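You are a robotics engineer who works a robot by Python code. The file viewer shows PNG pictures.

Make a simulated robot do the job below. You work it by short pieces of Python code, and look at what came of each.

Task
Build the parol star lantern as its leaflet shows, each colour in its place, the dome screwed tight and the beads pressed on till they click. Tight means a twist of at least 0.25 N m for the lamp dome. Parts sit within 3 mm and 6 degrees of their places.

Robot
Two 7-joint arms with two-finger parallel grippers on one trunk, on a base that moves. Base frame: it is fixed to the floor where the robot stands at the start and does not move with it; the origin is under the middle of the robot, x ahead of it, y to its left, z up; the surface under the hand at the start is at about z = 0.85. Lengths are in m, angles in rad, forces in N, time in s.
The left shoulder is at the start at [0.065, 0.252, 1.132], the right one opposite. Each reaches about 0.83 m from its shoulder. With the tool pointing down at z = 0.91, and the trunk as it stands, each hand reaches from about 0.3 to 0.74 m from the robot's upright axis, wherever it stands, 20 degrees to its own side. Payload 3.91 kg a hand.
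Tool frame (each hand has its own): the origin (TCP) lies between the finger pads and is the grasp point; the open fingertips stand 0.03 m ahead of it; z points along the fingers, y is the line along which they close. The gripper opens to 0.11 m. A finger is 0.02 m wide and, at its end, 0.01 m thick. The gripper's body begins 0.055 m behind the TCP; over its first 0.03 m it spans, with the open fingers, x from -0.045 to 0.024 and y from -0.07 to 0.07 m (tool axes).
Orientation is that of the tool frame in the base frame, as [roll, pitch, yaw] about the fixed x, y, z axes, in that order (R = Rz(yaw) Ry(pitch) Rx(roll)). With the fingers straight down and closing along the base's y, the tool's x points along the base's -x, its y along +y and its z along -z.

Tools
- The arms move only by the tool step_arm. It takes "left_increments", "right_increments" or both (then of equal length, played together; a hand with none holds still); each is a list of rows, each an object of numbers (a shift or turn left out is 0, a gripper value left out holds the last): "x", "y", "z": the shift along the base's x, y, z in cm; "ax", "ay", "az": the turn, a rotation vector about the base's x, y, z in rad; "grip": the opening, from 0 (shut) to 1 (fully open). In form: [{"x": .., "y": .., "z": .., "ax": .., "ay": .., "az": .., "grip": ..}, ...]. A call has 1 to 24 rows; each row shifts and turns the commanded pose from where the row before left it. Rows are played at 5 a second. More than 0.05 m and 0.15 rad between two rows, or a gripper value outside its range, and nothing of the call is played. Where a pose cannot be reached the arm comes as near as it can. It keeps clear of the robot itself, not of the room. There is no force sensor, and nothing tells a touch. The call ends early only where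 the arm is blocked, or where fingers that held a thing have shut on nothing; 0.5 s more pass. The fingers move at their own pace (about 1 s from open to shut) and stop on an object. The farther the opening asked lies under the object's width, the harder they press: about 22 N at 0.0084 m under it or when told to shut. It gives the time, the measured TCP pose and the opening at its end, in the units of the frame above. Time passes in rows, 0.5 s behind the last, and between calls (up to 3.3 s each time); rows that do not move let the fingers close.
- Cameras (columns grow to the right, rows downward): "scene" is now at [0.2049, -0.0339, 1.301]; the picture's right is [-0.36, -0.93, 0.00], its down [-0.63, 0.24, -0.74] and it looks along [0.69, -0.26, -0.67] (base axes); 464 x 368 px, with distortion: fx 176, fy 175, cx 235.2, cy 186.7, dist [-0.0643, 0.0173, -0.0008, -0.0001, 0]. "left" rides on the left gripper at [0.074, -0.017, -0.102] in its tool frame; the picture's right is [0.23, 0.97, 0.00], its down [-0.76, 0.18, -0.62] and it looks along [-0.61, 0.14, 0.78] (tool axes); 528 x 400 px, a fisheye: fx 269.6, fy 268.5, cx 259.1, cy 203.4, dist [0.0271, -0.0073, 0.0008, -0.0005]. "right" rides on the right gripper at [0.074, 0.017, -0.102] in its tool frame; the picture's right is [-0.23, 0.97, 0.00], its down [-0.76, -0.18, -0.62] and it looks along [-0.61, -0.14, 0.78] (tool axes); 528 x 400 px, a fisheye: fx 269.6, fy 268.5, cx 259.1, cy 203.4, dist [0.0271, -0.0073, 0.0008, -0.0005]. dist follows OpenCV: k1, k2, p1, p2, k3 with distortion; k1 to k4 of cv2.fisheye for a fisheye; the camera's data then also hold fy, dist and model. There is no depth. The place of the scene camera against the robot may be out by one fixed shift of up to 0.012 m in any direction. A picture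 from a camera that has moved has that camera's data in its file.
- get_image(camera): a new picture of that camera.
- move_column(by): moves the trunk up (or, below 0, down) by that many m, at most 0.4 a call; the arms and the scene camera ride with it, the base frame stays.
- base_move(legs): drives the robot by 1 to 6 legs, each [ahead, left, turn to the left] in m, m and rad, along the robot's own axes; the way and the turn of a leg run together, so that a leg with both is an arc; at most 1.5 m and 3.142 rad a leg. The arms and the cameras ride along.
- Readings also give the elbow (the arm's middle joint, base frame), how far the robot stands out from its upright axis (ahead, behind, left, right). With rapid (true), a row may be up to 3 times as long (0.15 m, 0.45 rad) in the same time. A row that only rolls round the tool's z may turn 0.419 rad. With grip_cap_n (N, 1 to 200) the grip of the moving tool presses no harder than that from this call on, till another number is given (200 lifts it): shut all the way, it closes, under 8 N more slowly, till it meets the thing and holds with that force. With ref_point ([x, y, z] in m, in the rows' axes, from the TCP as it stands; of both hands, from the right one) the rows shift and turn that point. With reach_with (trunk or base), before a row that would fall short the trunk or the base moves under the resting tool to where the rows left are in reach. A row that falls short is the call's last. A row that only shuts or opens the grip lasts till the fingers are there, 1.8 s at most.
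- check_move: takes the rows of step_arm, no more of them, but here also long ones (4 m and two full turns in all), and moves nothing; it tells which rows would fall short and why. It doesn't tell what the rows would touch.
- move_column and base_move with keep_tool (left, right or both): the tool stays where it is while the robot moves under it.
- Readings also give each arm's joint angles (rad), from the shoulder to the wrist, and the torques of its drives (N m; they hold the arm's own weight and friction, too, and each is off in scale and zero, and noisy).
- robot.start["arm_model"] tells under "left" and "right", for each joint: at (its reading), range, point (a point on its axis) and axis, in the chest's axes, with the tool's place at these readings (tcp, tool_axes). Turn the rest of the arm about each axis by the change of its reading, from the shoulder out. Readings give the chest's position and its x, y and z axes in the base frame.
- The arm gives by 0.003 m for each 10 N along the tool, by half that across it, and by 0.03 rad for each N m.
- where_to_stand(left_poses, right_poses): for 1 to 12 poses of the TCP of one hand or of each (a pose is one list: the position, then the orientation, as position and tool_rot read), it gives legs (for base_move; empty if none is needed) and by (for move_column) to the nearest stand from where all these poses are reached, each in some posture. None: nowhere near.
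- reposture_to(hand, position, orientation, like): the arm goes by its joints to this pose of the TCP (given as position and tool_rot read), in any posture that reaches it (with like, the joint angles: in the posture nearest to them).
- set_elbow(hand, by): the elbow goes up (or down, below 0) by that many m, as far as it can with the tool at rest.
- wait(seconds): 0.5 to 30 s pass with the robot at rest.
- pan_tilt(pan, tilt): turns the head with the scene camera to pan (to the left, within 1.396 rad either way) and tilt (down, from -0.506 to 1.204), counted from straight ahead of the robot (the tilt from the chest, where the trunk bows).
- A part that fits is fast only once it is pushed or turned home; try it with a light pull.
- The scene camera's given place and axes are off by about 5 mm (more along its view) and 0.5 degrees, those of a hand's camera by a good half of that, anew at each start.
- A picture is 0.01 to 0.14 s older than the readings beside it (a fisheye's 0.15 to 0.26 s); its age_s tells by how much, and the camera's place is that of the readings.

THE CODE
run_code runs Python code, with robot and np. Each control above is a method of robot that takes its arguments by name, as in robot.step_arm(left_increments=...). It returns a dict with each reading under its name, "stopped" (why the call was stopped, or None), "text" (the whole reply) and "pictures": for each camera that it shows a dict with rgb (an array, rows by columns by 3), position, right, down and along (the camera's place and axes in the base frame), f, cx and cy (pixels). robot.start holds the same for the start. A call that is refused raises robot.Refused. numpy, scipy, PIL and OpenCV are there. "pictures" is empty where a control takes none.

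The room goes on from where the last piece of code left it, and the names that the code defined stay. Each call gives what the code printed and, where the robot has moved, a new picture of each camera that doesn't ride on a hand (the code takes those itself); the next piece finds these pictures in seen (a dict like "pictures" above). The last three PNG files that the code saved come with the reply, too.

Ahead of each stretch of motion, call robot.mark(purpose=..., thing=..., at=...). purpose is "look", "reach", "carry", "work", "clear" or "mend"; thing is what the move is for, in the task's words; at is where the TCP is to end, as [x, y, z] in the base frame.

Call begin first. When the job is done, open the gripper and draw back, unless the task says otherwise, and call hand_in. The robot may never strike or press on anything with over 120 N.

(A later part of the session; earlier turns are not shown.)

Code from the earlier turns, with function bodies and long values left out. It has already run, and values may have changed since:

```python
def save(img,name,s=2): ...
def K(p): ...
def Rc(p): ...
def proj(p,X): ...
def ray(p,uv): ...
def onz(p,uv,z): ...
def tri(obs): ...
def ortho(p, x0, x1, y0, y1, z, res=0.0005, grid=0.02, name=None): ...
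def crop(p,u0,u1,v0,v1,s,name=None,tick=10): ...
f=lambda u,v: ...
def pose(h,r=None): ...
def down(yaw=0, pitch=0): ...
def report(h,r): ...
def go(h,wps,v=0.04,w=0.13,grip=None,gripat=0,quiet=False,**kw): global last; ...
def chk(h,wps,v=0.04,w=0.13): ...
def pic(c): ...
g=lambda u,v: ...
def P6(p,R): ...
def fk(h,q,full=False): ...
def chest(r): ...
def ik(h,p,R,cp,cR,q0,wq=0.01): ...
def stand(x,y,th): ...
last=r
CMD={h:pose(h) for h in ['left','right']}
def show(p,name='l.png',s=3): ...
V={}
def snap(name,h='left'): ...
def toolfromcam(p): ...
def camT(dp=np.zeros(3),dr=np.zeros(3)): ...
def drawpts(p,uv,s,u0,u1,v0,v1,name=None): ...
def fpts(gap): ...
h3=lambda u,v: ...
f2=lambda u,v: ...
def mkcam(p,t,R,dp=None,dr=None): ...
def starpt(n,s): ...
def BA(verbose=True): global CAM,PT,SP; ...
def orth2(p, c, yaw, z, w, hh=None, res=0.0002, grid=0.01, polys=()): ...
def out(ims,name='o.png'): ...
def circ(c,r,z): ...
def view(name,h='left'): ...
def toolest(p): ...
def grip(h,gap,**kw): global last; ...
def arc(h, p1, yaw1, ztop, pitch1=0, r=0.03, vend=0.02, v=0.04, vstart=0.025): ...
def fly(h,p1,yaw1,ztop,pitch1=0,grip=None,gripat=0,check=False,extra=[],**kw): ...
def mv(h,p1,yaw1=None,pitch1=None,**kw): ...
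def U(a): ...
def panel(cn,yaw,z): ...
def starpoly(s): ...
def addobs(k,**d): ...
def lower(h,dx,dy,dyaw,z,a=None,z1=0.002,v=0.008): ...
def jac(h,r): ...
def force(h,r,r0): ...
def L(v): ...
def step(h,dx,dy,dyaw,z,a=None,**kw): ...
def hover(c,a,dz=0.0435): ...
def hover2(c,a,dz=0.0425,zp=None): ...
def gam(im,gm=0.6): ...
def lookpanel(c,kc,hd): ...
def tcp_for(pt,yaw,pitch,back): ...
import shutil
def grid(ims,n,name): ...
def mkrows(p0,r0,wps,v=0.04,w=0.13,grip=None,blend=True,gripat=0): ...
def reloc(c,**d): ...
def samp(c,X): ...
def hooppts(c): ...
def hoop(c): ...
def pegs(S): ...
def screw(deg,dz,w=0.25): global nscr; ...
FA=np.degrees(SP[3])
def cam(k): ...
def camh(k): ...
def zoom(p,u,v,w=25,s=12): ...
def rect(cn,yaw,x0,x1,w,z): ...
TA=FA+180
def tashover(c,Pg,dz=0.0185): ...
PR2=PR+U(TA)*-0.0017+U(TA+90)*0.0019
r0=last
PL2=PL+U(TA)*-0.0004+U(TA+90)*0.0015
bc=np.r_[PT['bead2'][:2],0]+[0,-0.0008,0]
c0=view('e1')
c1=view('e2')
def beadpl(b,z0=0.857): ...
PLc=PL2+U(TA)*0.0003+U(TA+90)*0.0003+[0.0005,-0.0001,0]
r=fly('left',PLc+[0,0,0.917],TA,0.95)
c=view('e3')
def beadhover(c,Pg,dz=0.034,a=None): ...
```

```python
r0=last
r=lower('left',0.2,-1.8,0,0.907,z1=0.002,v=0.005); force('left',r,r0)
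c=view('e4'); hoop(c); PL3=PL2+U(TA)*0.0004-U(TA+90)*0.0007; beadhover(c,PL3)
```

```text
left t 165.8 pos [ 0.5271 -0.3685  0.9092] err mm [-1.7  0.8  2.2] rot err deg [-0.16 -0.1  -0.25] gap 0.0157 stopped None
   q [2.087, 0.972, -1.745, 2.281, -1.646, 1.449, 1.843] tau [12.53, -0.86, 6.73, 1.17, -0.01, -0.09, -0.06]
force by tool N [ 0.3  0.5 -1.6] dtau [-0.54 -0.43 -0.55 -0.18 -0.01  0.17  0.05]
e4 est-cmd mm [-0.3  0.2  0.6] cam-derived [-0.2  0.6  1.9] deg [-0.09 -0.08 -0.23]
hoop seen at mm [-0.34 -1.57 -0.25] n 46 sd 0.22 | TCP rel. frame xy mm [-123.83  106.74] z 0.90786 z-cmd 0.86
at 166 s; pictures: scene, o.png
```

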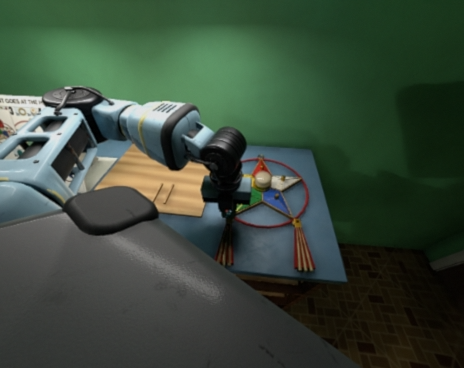

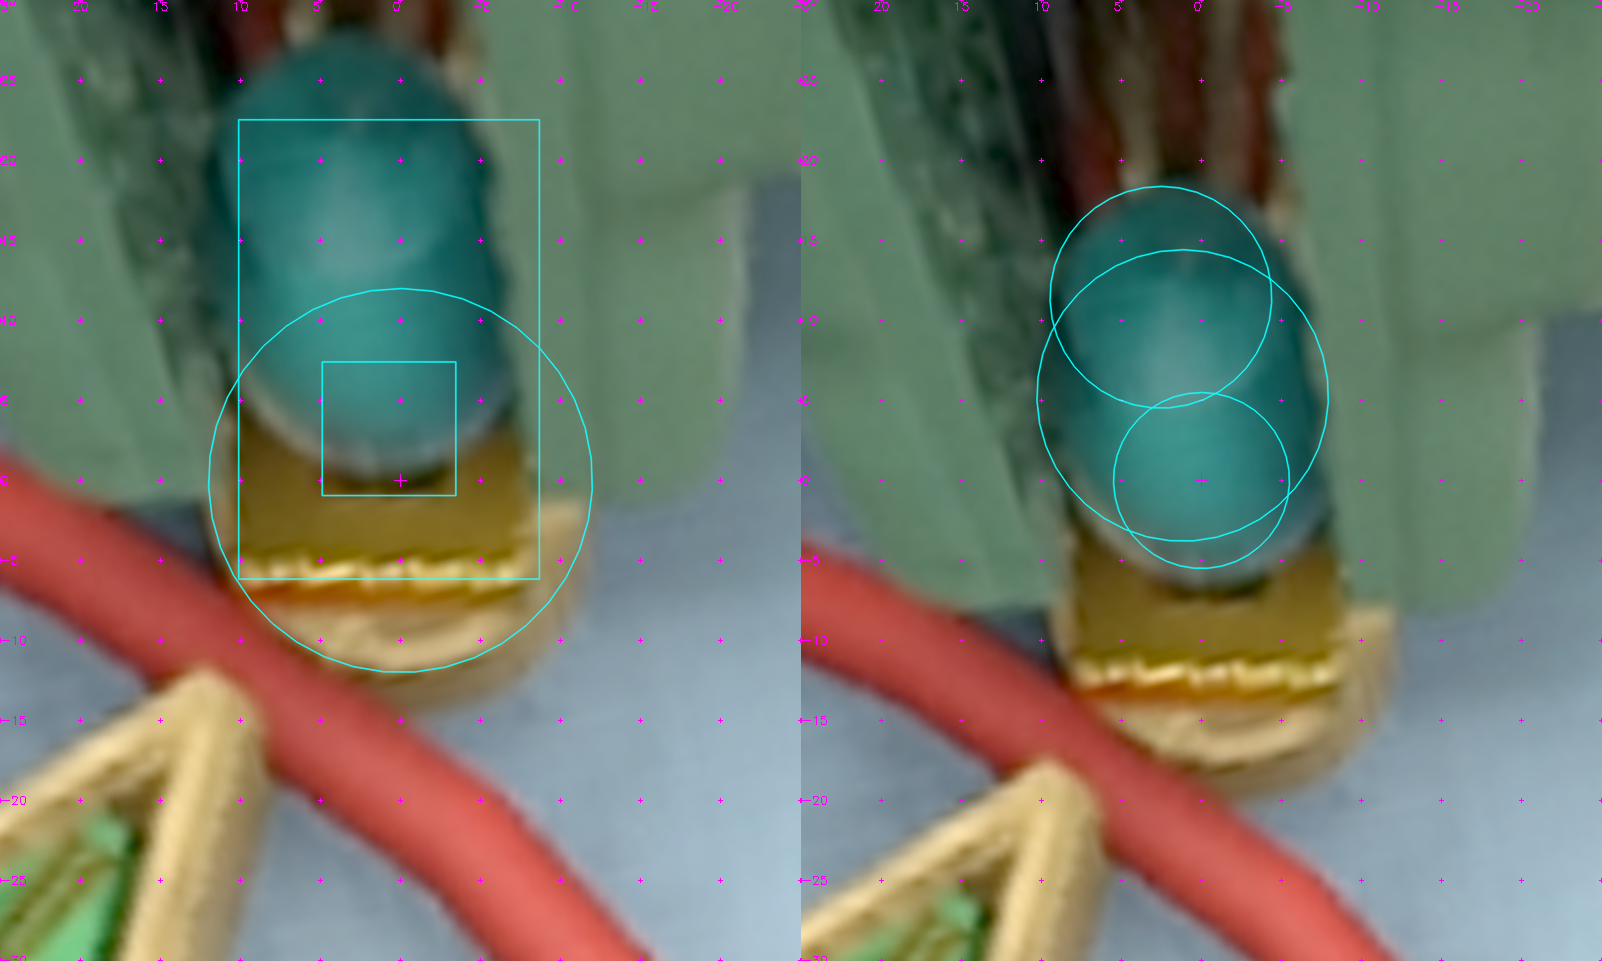

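```python
robot.mark(purpose='work',thing='first bead',at=L(np.r_[CMD['left'][0][:2],0.9]))
r=lower('left',0.1,0.55,0,0.900,z1=0.001,v=0.004); force('left',r,r0)
c5=view('e5'); hoop(c5)
r=mv('left',CMD['left'][0]-[0,0,0.004]); force('left',r,r0)
c6=view('e6'); hoop(c6)
def beadzoom(ks,name='o.png'): out([gam(zoom(V[k],815,365,32,8 if len(ks)<4 else 6),.7) for k in ks],name)
beadzoom(['e4','e5','e6'])
```

```text
left t 166.9 pos [ 0.5284 -0.3701  0.9014] err mm [-0.3 -0.3  1.4] rot err deg [-0.04 -0.11 -0.25] gap 0.0157 stopped None
   q [2.072, 0.969, -1.752, 2.276, -1.665, 1.44, 1.845] tau [12.74, -0.68, 6.69, 0.95, -0.06, 0.02, -0.06]
force by tool N [ 0.8  1.  -1.4] dtau [-0.33 -0.25 -0.59 -0.4  -0.06  0.28  0.05]
e5 est-cmd mm [-0.2 -0.1  0.3] cam-derived [-0.8 -0.4  0.5] deg [-0.06 -0.1  -0.27]
hoop seen at mm [-0.26 -1.78 -0.2 ] n 43 sd 0.24 | TCP rel. frame xy mm [-123.92  106.1 ] z 0.90048 z-cmd 0.48
left t 167.6 pos [ 0.5283 -0.3701  0.9011] err mm [-0.4 -0.3  5.1] rot err deg [-0.17 -0.22 -0.25] gap 0.0157 stopped None
   q [2.068, 0.969, -1.752, 2.276, -1.669, 1.438, 1.845] tau [8.84, 0.14, 4.32, 1.07, 0.03, -0.12, -0.03]
force by tool N [  0.2   0.8 -11.3] dtau [-4.23  0.57 -2.96 -0.28  0.03  0.14  0.08]
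e6 est-cmd mm [-0.2 -0.1  1.4] cam-derived [-0.9 -0.4  4.2] deg [-0.17 -0.19 -0.27]
hoop seen at mm [ 0.41 -1.37 -1.73] n 43 sd 0.23 | TCP rel. frame xy mm [-124.63  105.69] z 0.89912 z-cmd 3.12
at 168 s; pictures: scene, o.png
```

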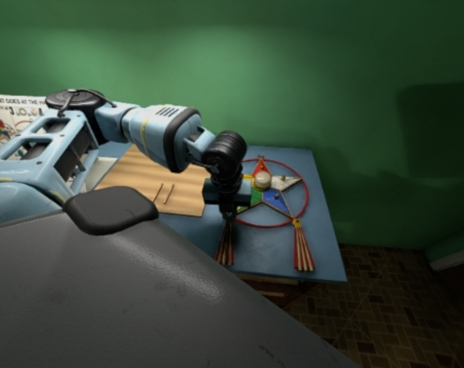

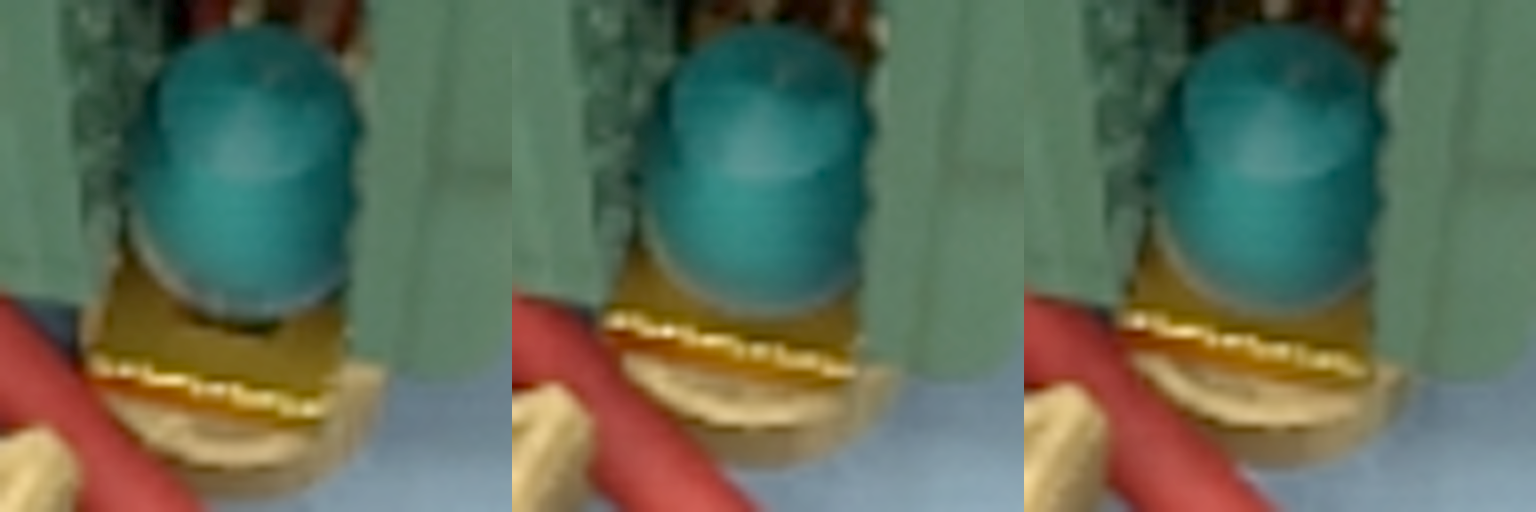

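```python
r=mv('left',CMD['left'][0]-[0,0,0.0045]); force('left',r,r0)
c7=view('e7'); hoop(c7); beadzoom(['e5','e6','e7'])
```

```text
left t 168.4 pos [ 0.5274 -0.3688  0.8991] err mm [-1.3  1.   7.6] rot err deg [-0.13 -0.45 -0.42] gap 0.0156 stopped None
   q [2.065, 0.965, -1.752, 2.274, -1.672, 1.44, 1.847] tau [7.16, -1.48, 2.63, 0.76, -0.16, -0.78, -0.09]
force by tool N [ -0.2  -3.  -19.2] dtau [-5.91 -1.05 -4.65 -0.59 -0.16 -0.52  0.02]
e7 est-cmd mm [-0.4  0.2  2.6] cam-derived [-1.3  0.2  9.4] deg [-0.07 -0.33 -0.36]
hoop seen at mm [-0.16 -1.24 -5.49] n 35 sd 0.25 | TCP rel. frame xy mm [-124.24  105.85] z 0.89954 z-cmd 8.04
at 168 s; pictures: scene, o.png
```

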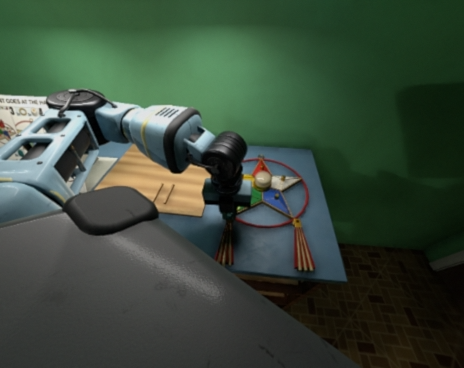

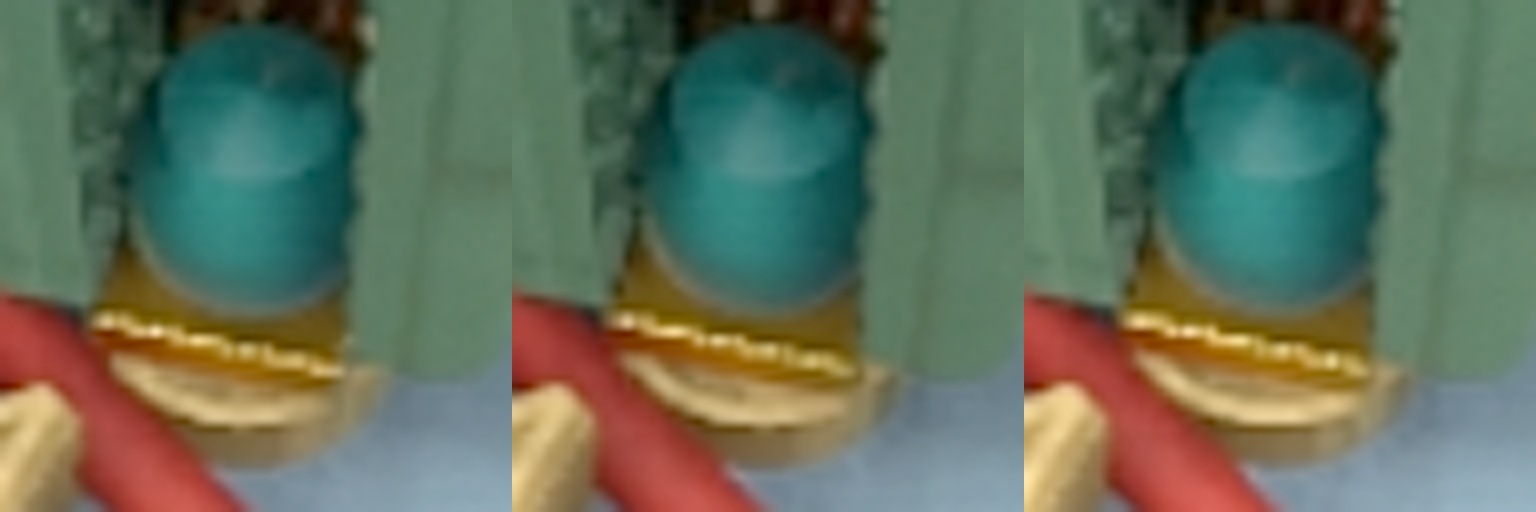

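```python
r=mv('left',np.r_[CMD['left'][0][:2],0.903],v=0.005); force('left',r,r0)
c8=view('e8'); hoop(c8); beadzoom(['e4','e7','e8'])
```

```text
left t 169.8 pos [ 0.5293 -0.3702  0.9019] err mm [ 0.6 -0.4 -1.1] rot err deg [ 0.15 -0.01 -0.42] gap 0.0158 stopped None
   q [2.1, 0.969, -1.773, 2.278, -1.649, 1.433, 1.843] tau [14.16, -0.51, 8.28, 1.22, 0.29, -0.05, -0.14]
force by tool N [-0.5  1.2  4.4] dtau [ 1.09 -0.08  1.   -0.13  0.29  0.21 -0.03]
e8 est-cmd mm [ 0.  -0.  -0.1] cam-derived [-0.6  0.3  0.2] deg [ 0.09  0.03 -0.37]
hoop seen at mm [-1.79 -2.12  1.71] n 38 sd 0.3 | TCP rel. frame xy mm [-122.22  106.53] z 0.90115 z-cmd -1.85
at 170 s; pictures: scene, o.png
```

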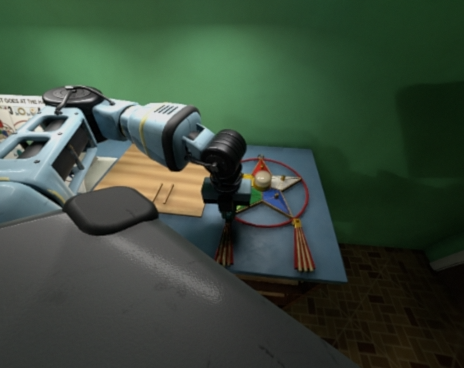

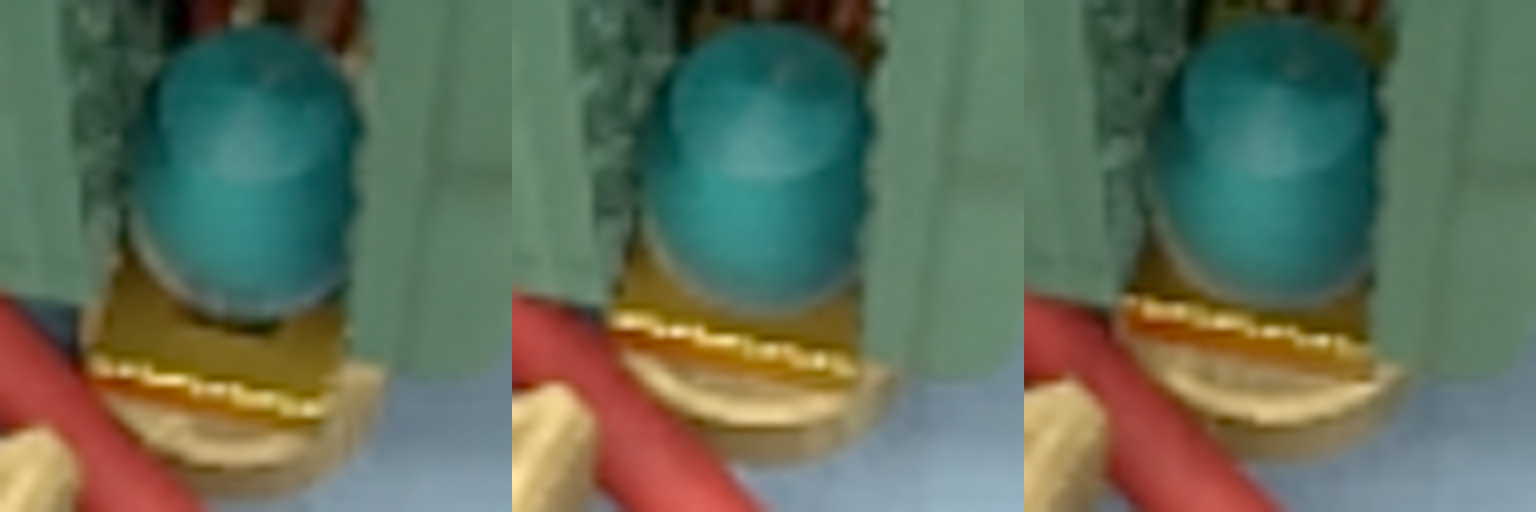

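```python
r=mv('left',np.r_[CMD['left'][0][:2],0.8995],v=0.004); force('left',r,r0)
robot.mark(purpose='clear',thing='first bead',at=L(CMD['left'][0]+[0,0,0.05]))
grip('left',0.030)
c=view('e9'); hoop(c); beadhover(c,PL3); show(c)
bc=np.r_[PT['bead1'][:2],0]+[0,-0.0008,0]
bg=tcp_for(bc+[0,0,0.866],-6,12,0.024); print(bg)
fly('left',bg+[-0.003,0,0.032],-6,0.95,pitch1=12,check=True)
wps=arc('left',bg+[-0.003,0,0.032],-6,0.95,12)
for w_ in wps[6:]:
    P_=w_[0]+w_[1].apply([[0.1,-0.02,-0.11],[-.045,.07,-.055],[-.045,-.07,-.055],[.024,.07,-.055],[.024,-.07,-.055],[0,0,-.192]]); P_[-1,0]+=0.06
    print(np.round(w_[0],3),'wall gap',np.round((0.9366+0.105*(P_[:,1]+0.149)-P_[:,0]).min(),3))
```

```text
left t 170.7 pos [ 0.5279 -0.3697  0.8994] err mm [-0.8  0.1 -0.1] rot err deg [-0.04 -0.17 -0.25] gap 0.0158 stopped None
   q [2.093, 0.967, -1.777, 2.279, -1.662, 1.428, 1.847] tau [13.83, 0.03, 7.84, 1.5, -0.09, -0.23, -0.07]
force by tool N [0.3 0.2 2.2] dtau [ 0.76  0.46  0.56  0.15 -0.09  0.03  0.04]
left t 171.2 pos [ 0.5286 -0.3691  0.9011] err mm [-0.1  0.7  1.6] rot err deg [-0.04 -0.17 -0.25] gap 0.0298 stopped None
   q [2.094, 0.969, -1.775, 2.279, -1.66, 1.429, 1.847] tau [13.33, -0.4, 7.3, 1.47, 0.11, -0.22, -0.1]
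e9 est-cmd mm [-0.1  0.1  0.5] cam-derived [-0.3  0.   1.7] deg [-0.05 -0.19 -0.26]
hoop seen at mm [-0.35 -1.35 -0.14] n 40 sd 0.23 | TCP rel. frame xy mm [-123.73  105.88] z 0.90013 z-cmd 0.63
[ 0.8529 -0.3072  0.8895]
20 every row is in reach
[ 0.573 -0.361  0.95 ] wall gap 0.238
[ 0.631 -0.35   0.95 ] wall gap 0.208
[ 0.689 -0.339  0.95 ] wall gap 0.157
[ 0.748 -0.327  0.95 ] wall gap 0.091
[ 0.806 -0.316  0.95 ] wall gap 0.052
[ 0.819 -0.313  0.949] wall gap 0.047
[ 0.83  -0.311  0.947] wall gap 0.043
[ 0.839 -0.309  0.943] wall gap 0.04
[ 0.845 -0.308  0.937] wall gap 0.039
[ 0.849 -0.307  0.93 ] wall gap 0.038
[ 0.85  -0.307  0.921] wall gap 0.037
[ 0.85  -0.307  0.921] wall gap 0.037
at 171 s; pictures: scene, o.png, l.png
```

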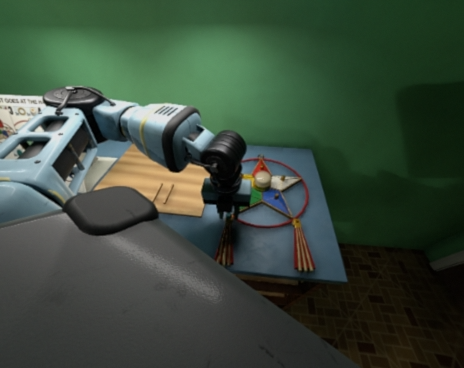

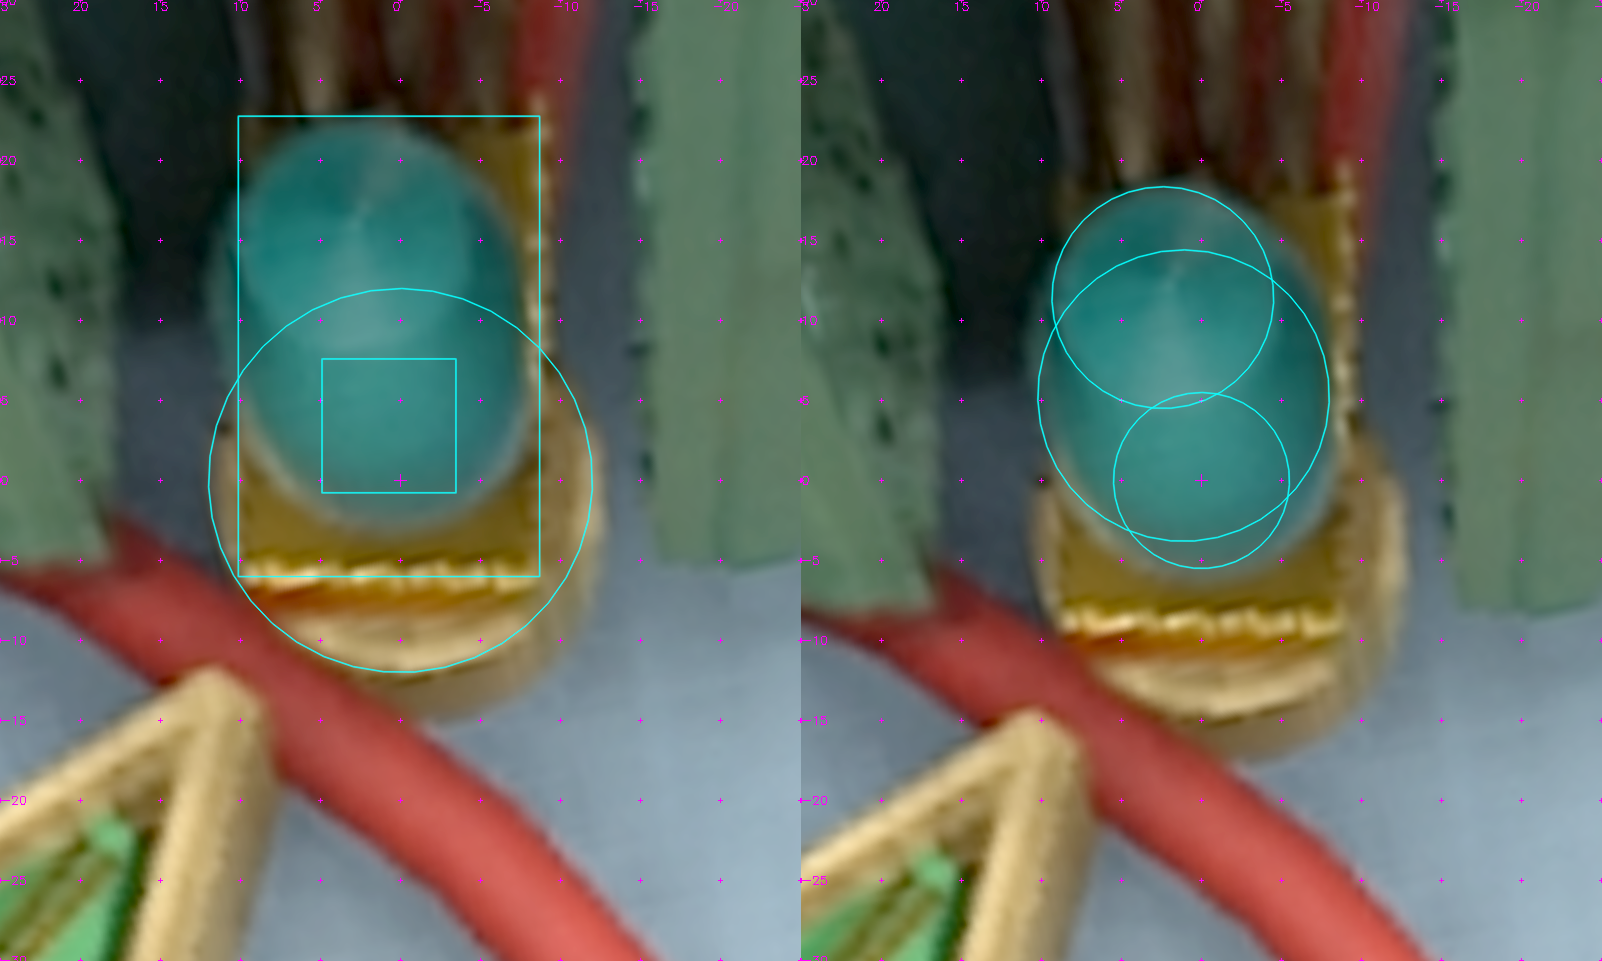

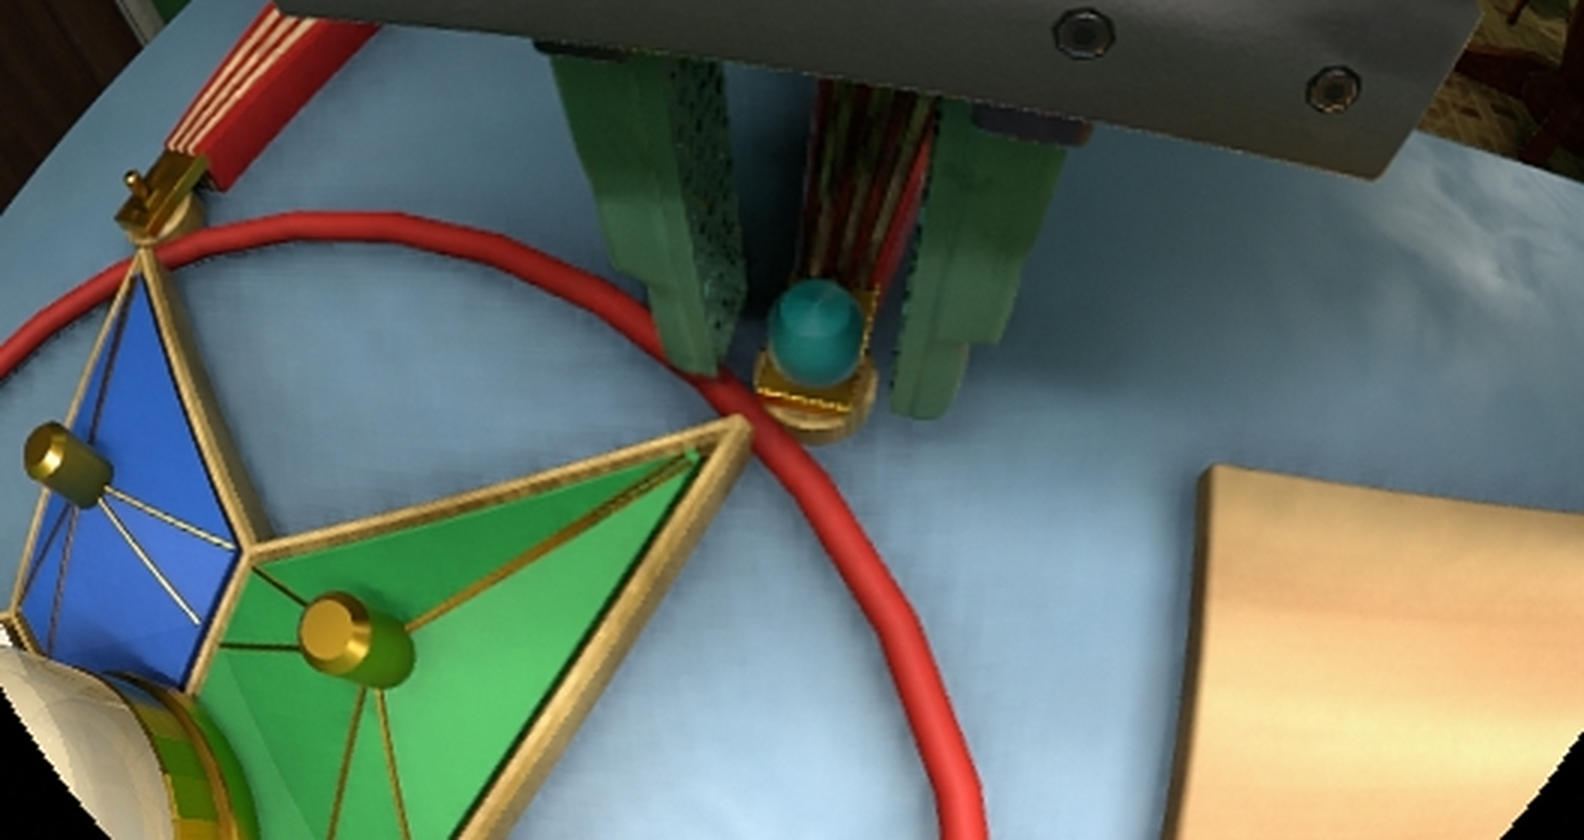

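```python
bg=tcp_for(bc+[0,0,0.866],-6,9,0.0258); print(bg)
robot.mark(purpose='reach',thing='second bead',at=L(bg))
r=fly('left',bg+[-0.003,0,0.03],-6,0.955,pitch1=9)
c=view('h0'); show(c)
out([orth2(c,bc,-6,0.857,0.03,res=0.000075,grid=0.0045,polys=beadpl(bc))])
```

```text
[ 0.8539 -0.3073  0.8915]
left t 177.2 pos [ 0.8505 -0.3075  0.9219] err mm [-0.4 -0.2  0.4] rot err deg [-0.07 -0.33 -0.17] gap 0.0298 stopped None
   q [2.089, 0.939, -1.726, 1.234, -1.625, 1.356, -2.33] tau [18.14, -1.09, 7.91, 0.55, -0.07, -0.42, -0.08]
h0 est-cmd mm [0.1 0.  0.3] cam-derived [1.3 0.2 1.7] deg [-0.02 -0.32 -0.11]
at 177 s; pictures: scene, l.png, o.png
```

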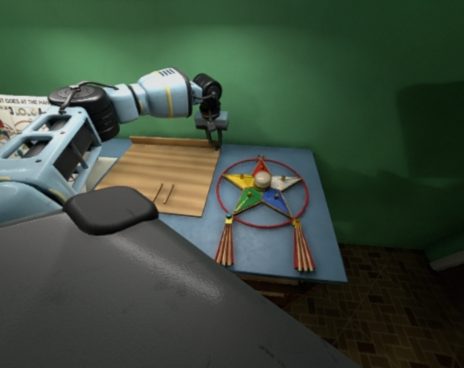

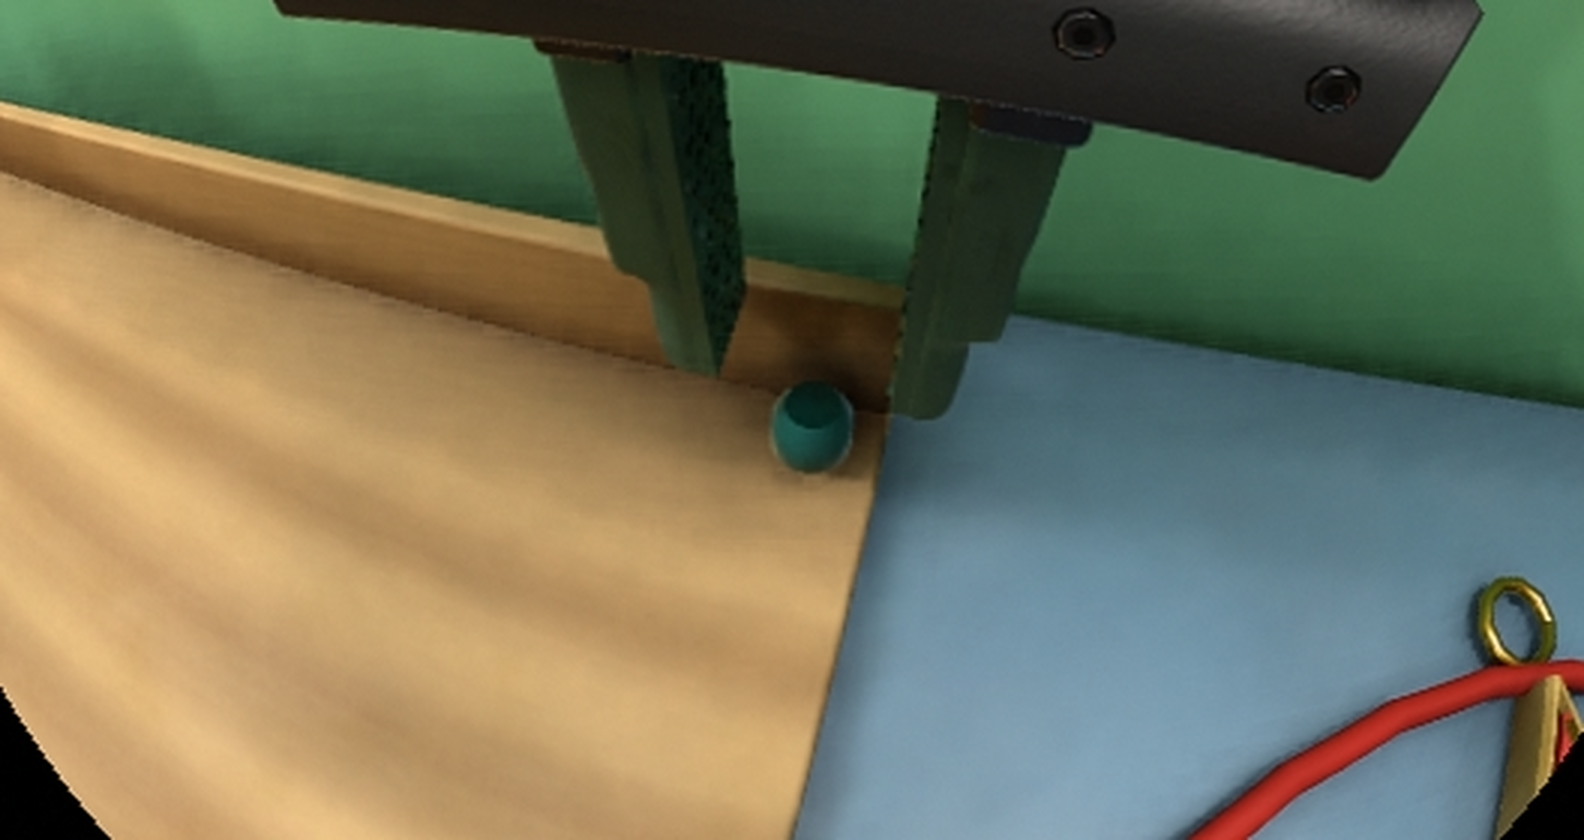

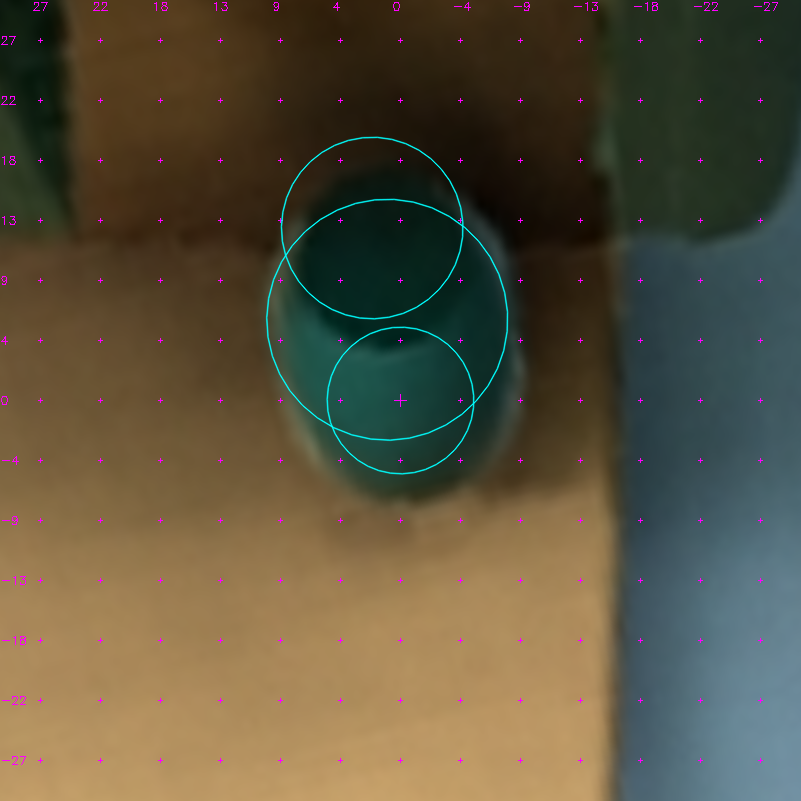

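```python
r0=last
r=step('left',-0.5,-0.7,0,0.8915,v=0.015,grip=0.026); force('left',r,r0)
c0=view('h1')
r=grip('left',0)
c1=view('h2'); bb=c1['T']+c1['R'].apply([0,0,0.0258])
out([gam(orth2(k,bb,-6,0.857,0.025,res=0.0000625,grid=0.005,polys=beadpl(bb)),.7) for k in (c0,c1)],'a.png')
PR3=PR2-U(TA+90)*0.0003+[0.0008,0,0]
tgt=tcp_for(PR3-U(FA)*0.0015+[0,0,0.866+0.026],FA,9,0.0258)
if 0.0145<r['left_finger_gap']<0.017:
    robot.mark(purpose='carry',thing='second bead',at=L(tgt-[0,0,0.017]))
    r=fly('left',tgt,FA,0.975,pitch1=9)
    c=view('h3'); show(c); hoop(c); beadhover(c,PR3,0.0345,FA)
```

```text
left t 178.3 pos [ 0.8526 -0.3064  0.8934] err mm [2.3 1.6 1.9] rot err deg [-0.07  0.24 -0.12] gap 0.0255 stopped None
   q [2.033, 0.929, -1.73, 1.211, -1.63, 1.306, -2.335] tau [17.83, -0.57, 7.75, 0.41, 0.04, -0.36, -0.16]
force by tool N [-0.3  0.4 -0.3] dtau [-0.31  0.52 -0.16 -0.14  0.11  0.06 -0.08]
h1 est-cmd mm [0.6 0.3 0.4] cam-derived [1.8 0.5 1. ] deg [-0.    0.19 -0.1 ]
left t 178.9 pos [ 0.8526 -0.3065  0.8935] err mm [2.3 1.5 2. ] rot err deg [-0.07  0.24 -0.12] gap 0.0159 stopped None
   q [2.033, 0.929, -1.73, 1.211, -1.628, 1.306, -2.335] tau [18.13, -0.21, 7.72, 0.52, 0.01, -0.31, -0.08]
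h2 est-cmd mm [0.6 0.3 0.5] cam-derived [1.8 0.4 1.1] deg [-0.01  0.19 -0.1 ]
left t 182.7 pos [ 0.5105 -0.5591  0.919 ] err mm [0.8 2.  1.5] rot err deg [-0.19  0.13 -0.14] gap 0.0159 stopped None
   q [2.093, 0.36, -1.716, 1.81, -1.696, 1.496, -1.145] tau [17.42, -0.45, 8.4, 0.18, -0.12, -0.24, -0.13]
h3 est-cmd mm [0.1 0.6 0.3] cam-derived [-0.1  1.8  0.5] deg [-0.15  0.1  -0.09]
hoop seen at mm [-1.02 -0.9   0.26] n 45 sd 0.31 | TCP rel. frame xy mm [-141.9   -85.39] z 0.91753 z-cmd 0.05
at 183 s; pictures: scene, a.png, l.png, o.png
```

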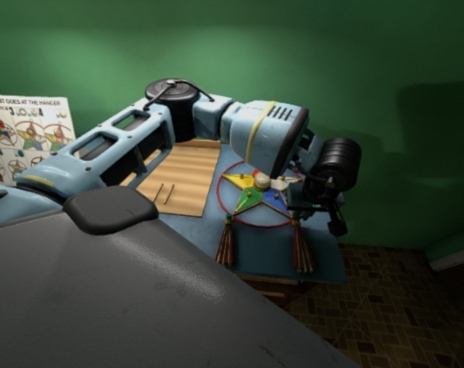

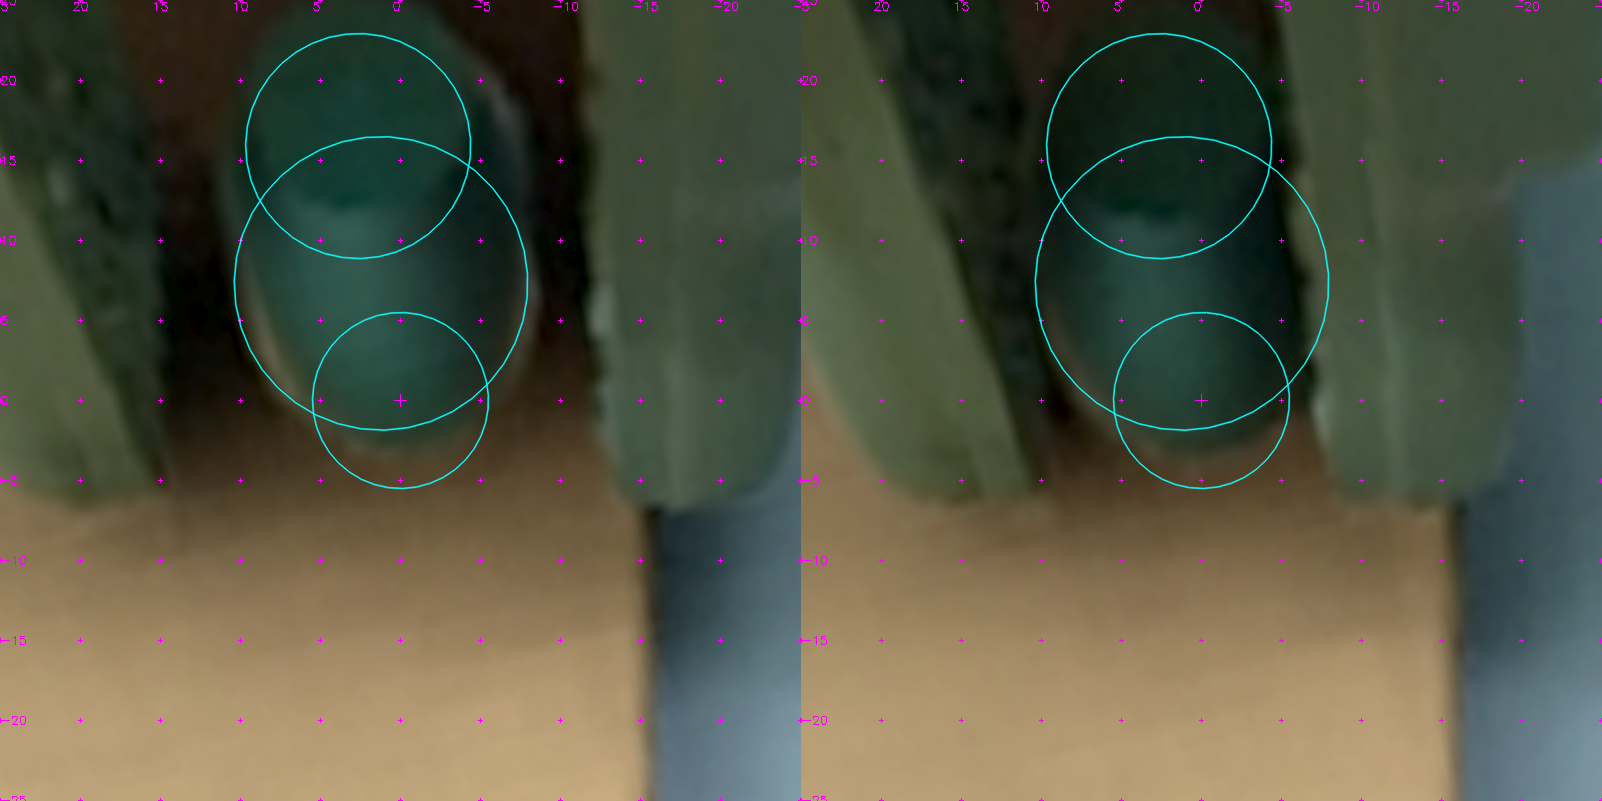

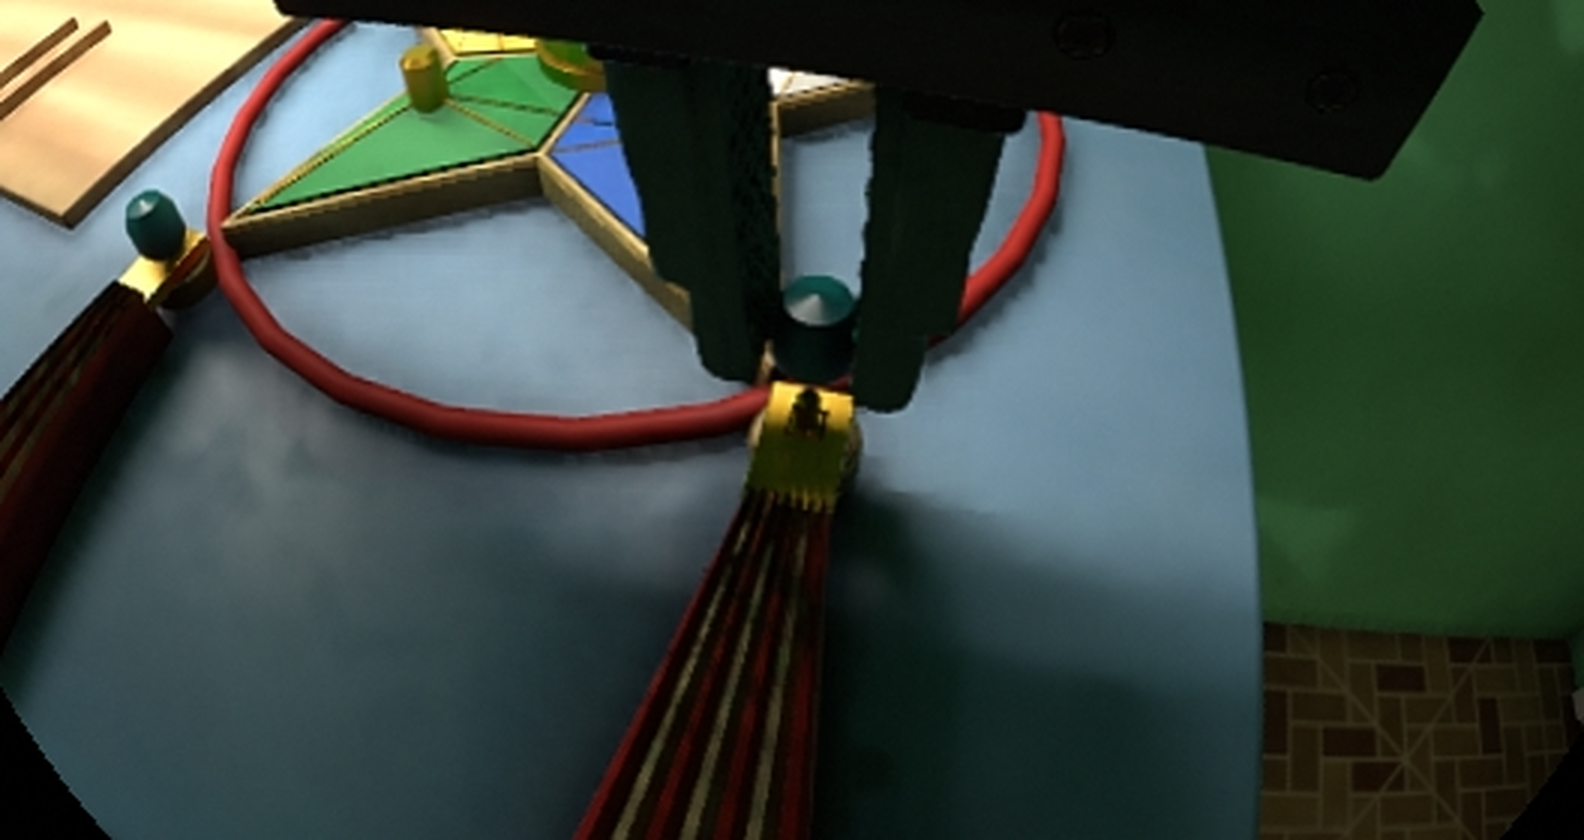

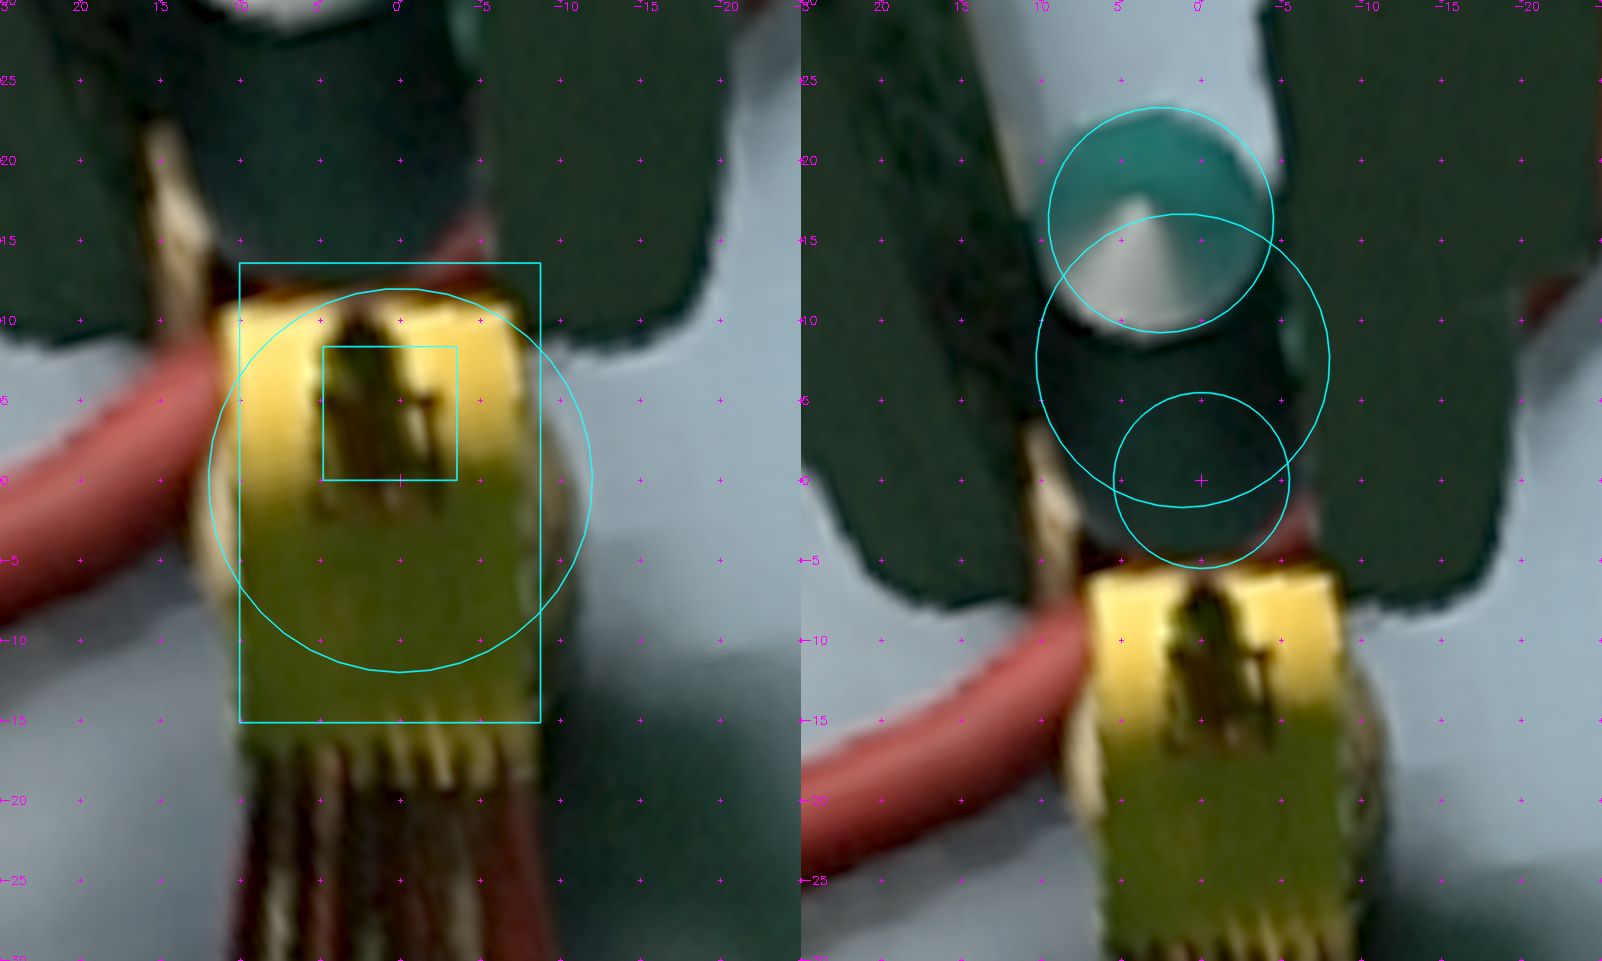

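```python
r0=last
r=lower('left',-2.6,0.55,0,0.9085,z1=0.002,v=0.004); force('left',r,r0)
c=view('h4'); hoop(c); PR4=PR3-U(FA)*0.0026+U(FA+90)*0.001; beadhover(c,PR4,0.0345,FA)
```

```text
left t 184.1 pos [ 0.5079 -0.5591  0.9099] err mm [0.8 1.3 1.4] rot err deg [-0.19  0.13 -0.14] gap 0.0159 stopped None
   q [2.079, 0.358, -1.724, 1.815, -1.714, 1.485, -1.134] tau [17.87, -0.75, 8.23, 0.89, -0.09, -0.23, -0.09]
force by tool N [-0.7  0.5  0.6] dtau [ 0.45 -0.3  -0.17  0.71  0.03  0.01  0.04]
h4 est-cmd mm [0.3 0.4 0.5] cam-derived [1.3 1.4 1.8] deg [-0.18  0.12 -0.14]
hoop seen at mm [-1.16 -1.48  0.55] n 34 sd 0.33 | TCP rel. frame xy mm [-144.11  -84.25] z 0.90843 z-cmd -0.07
at 184 s; pictures: scene, o.png
```

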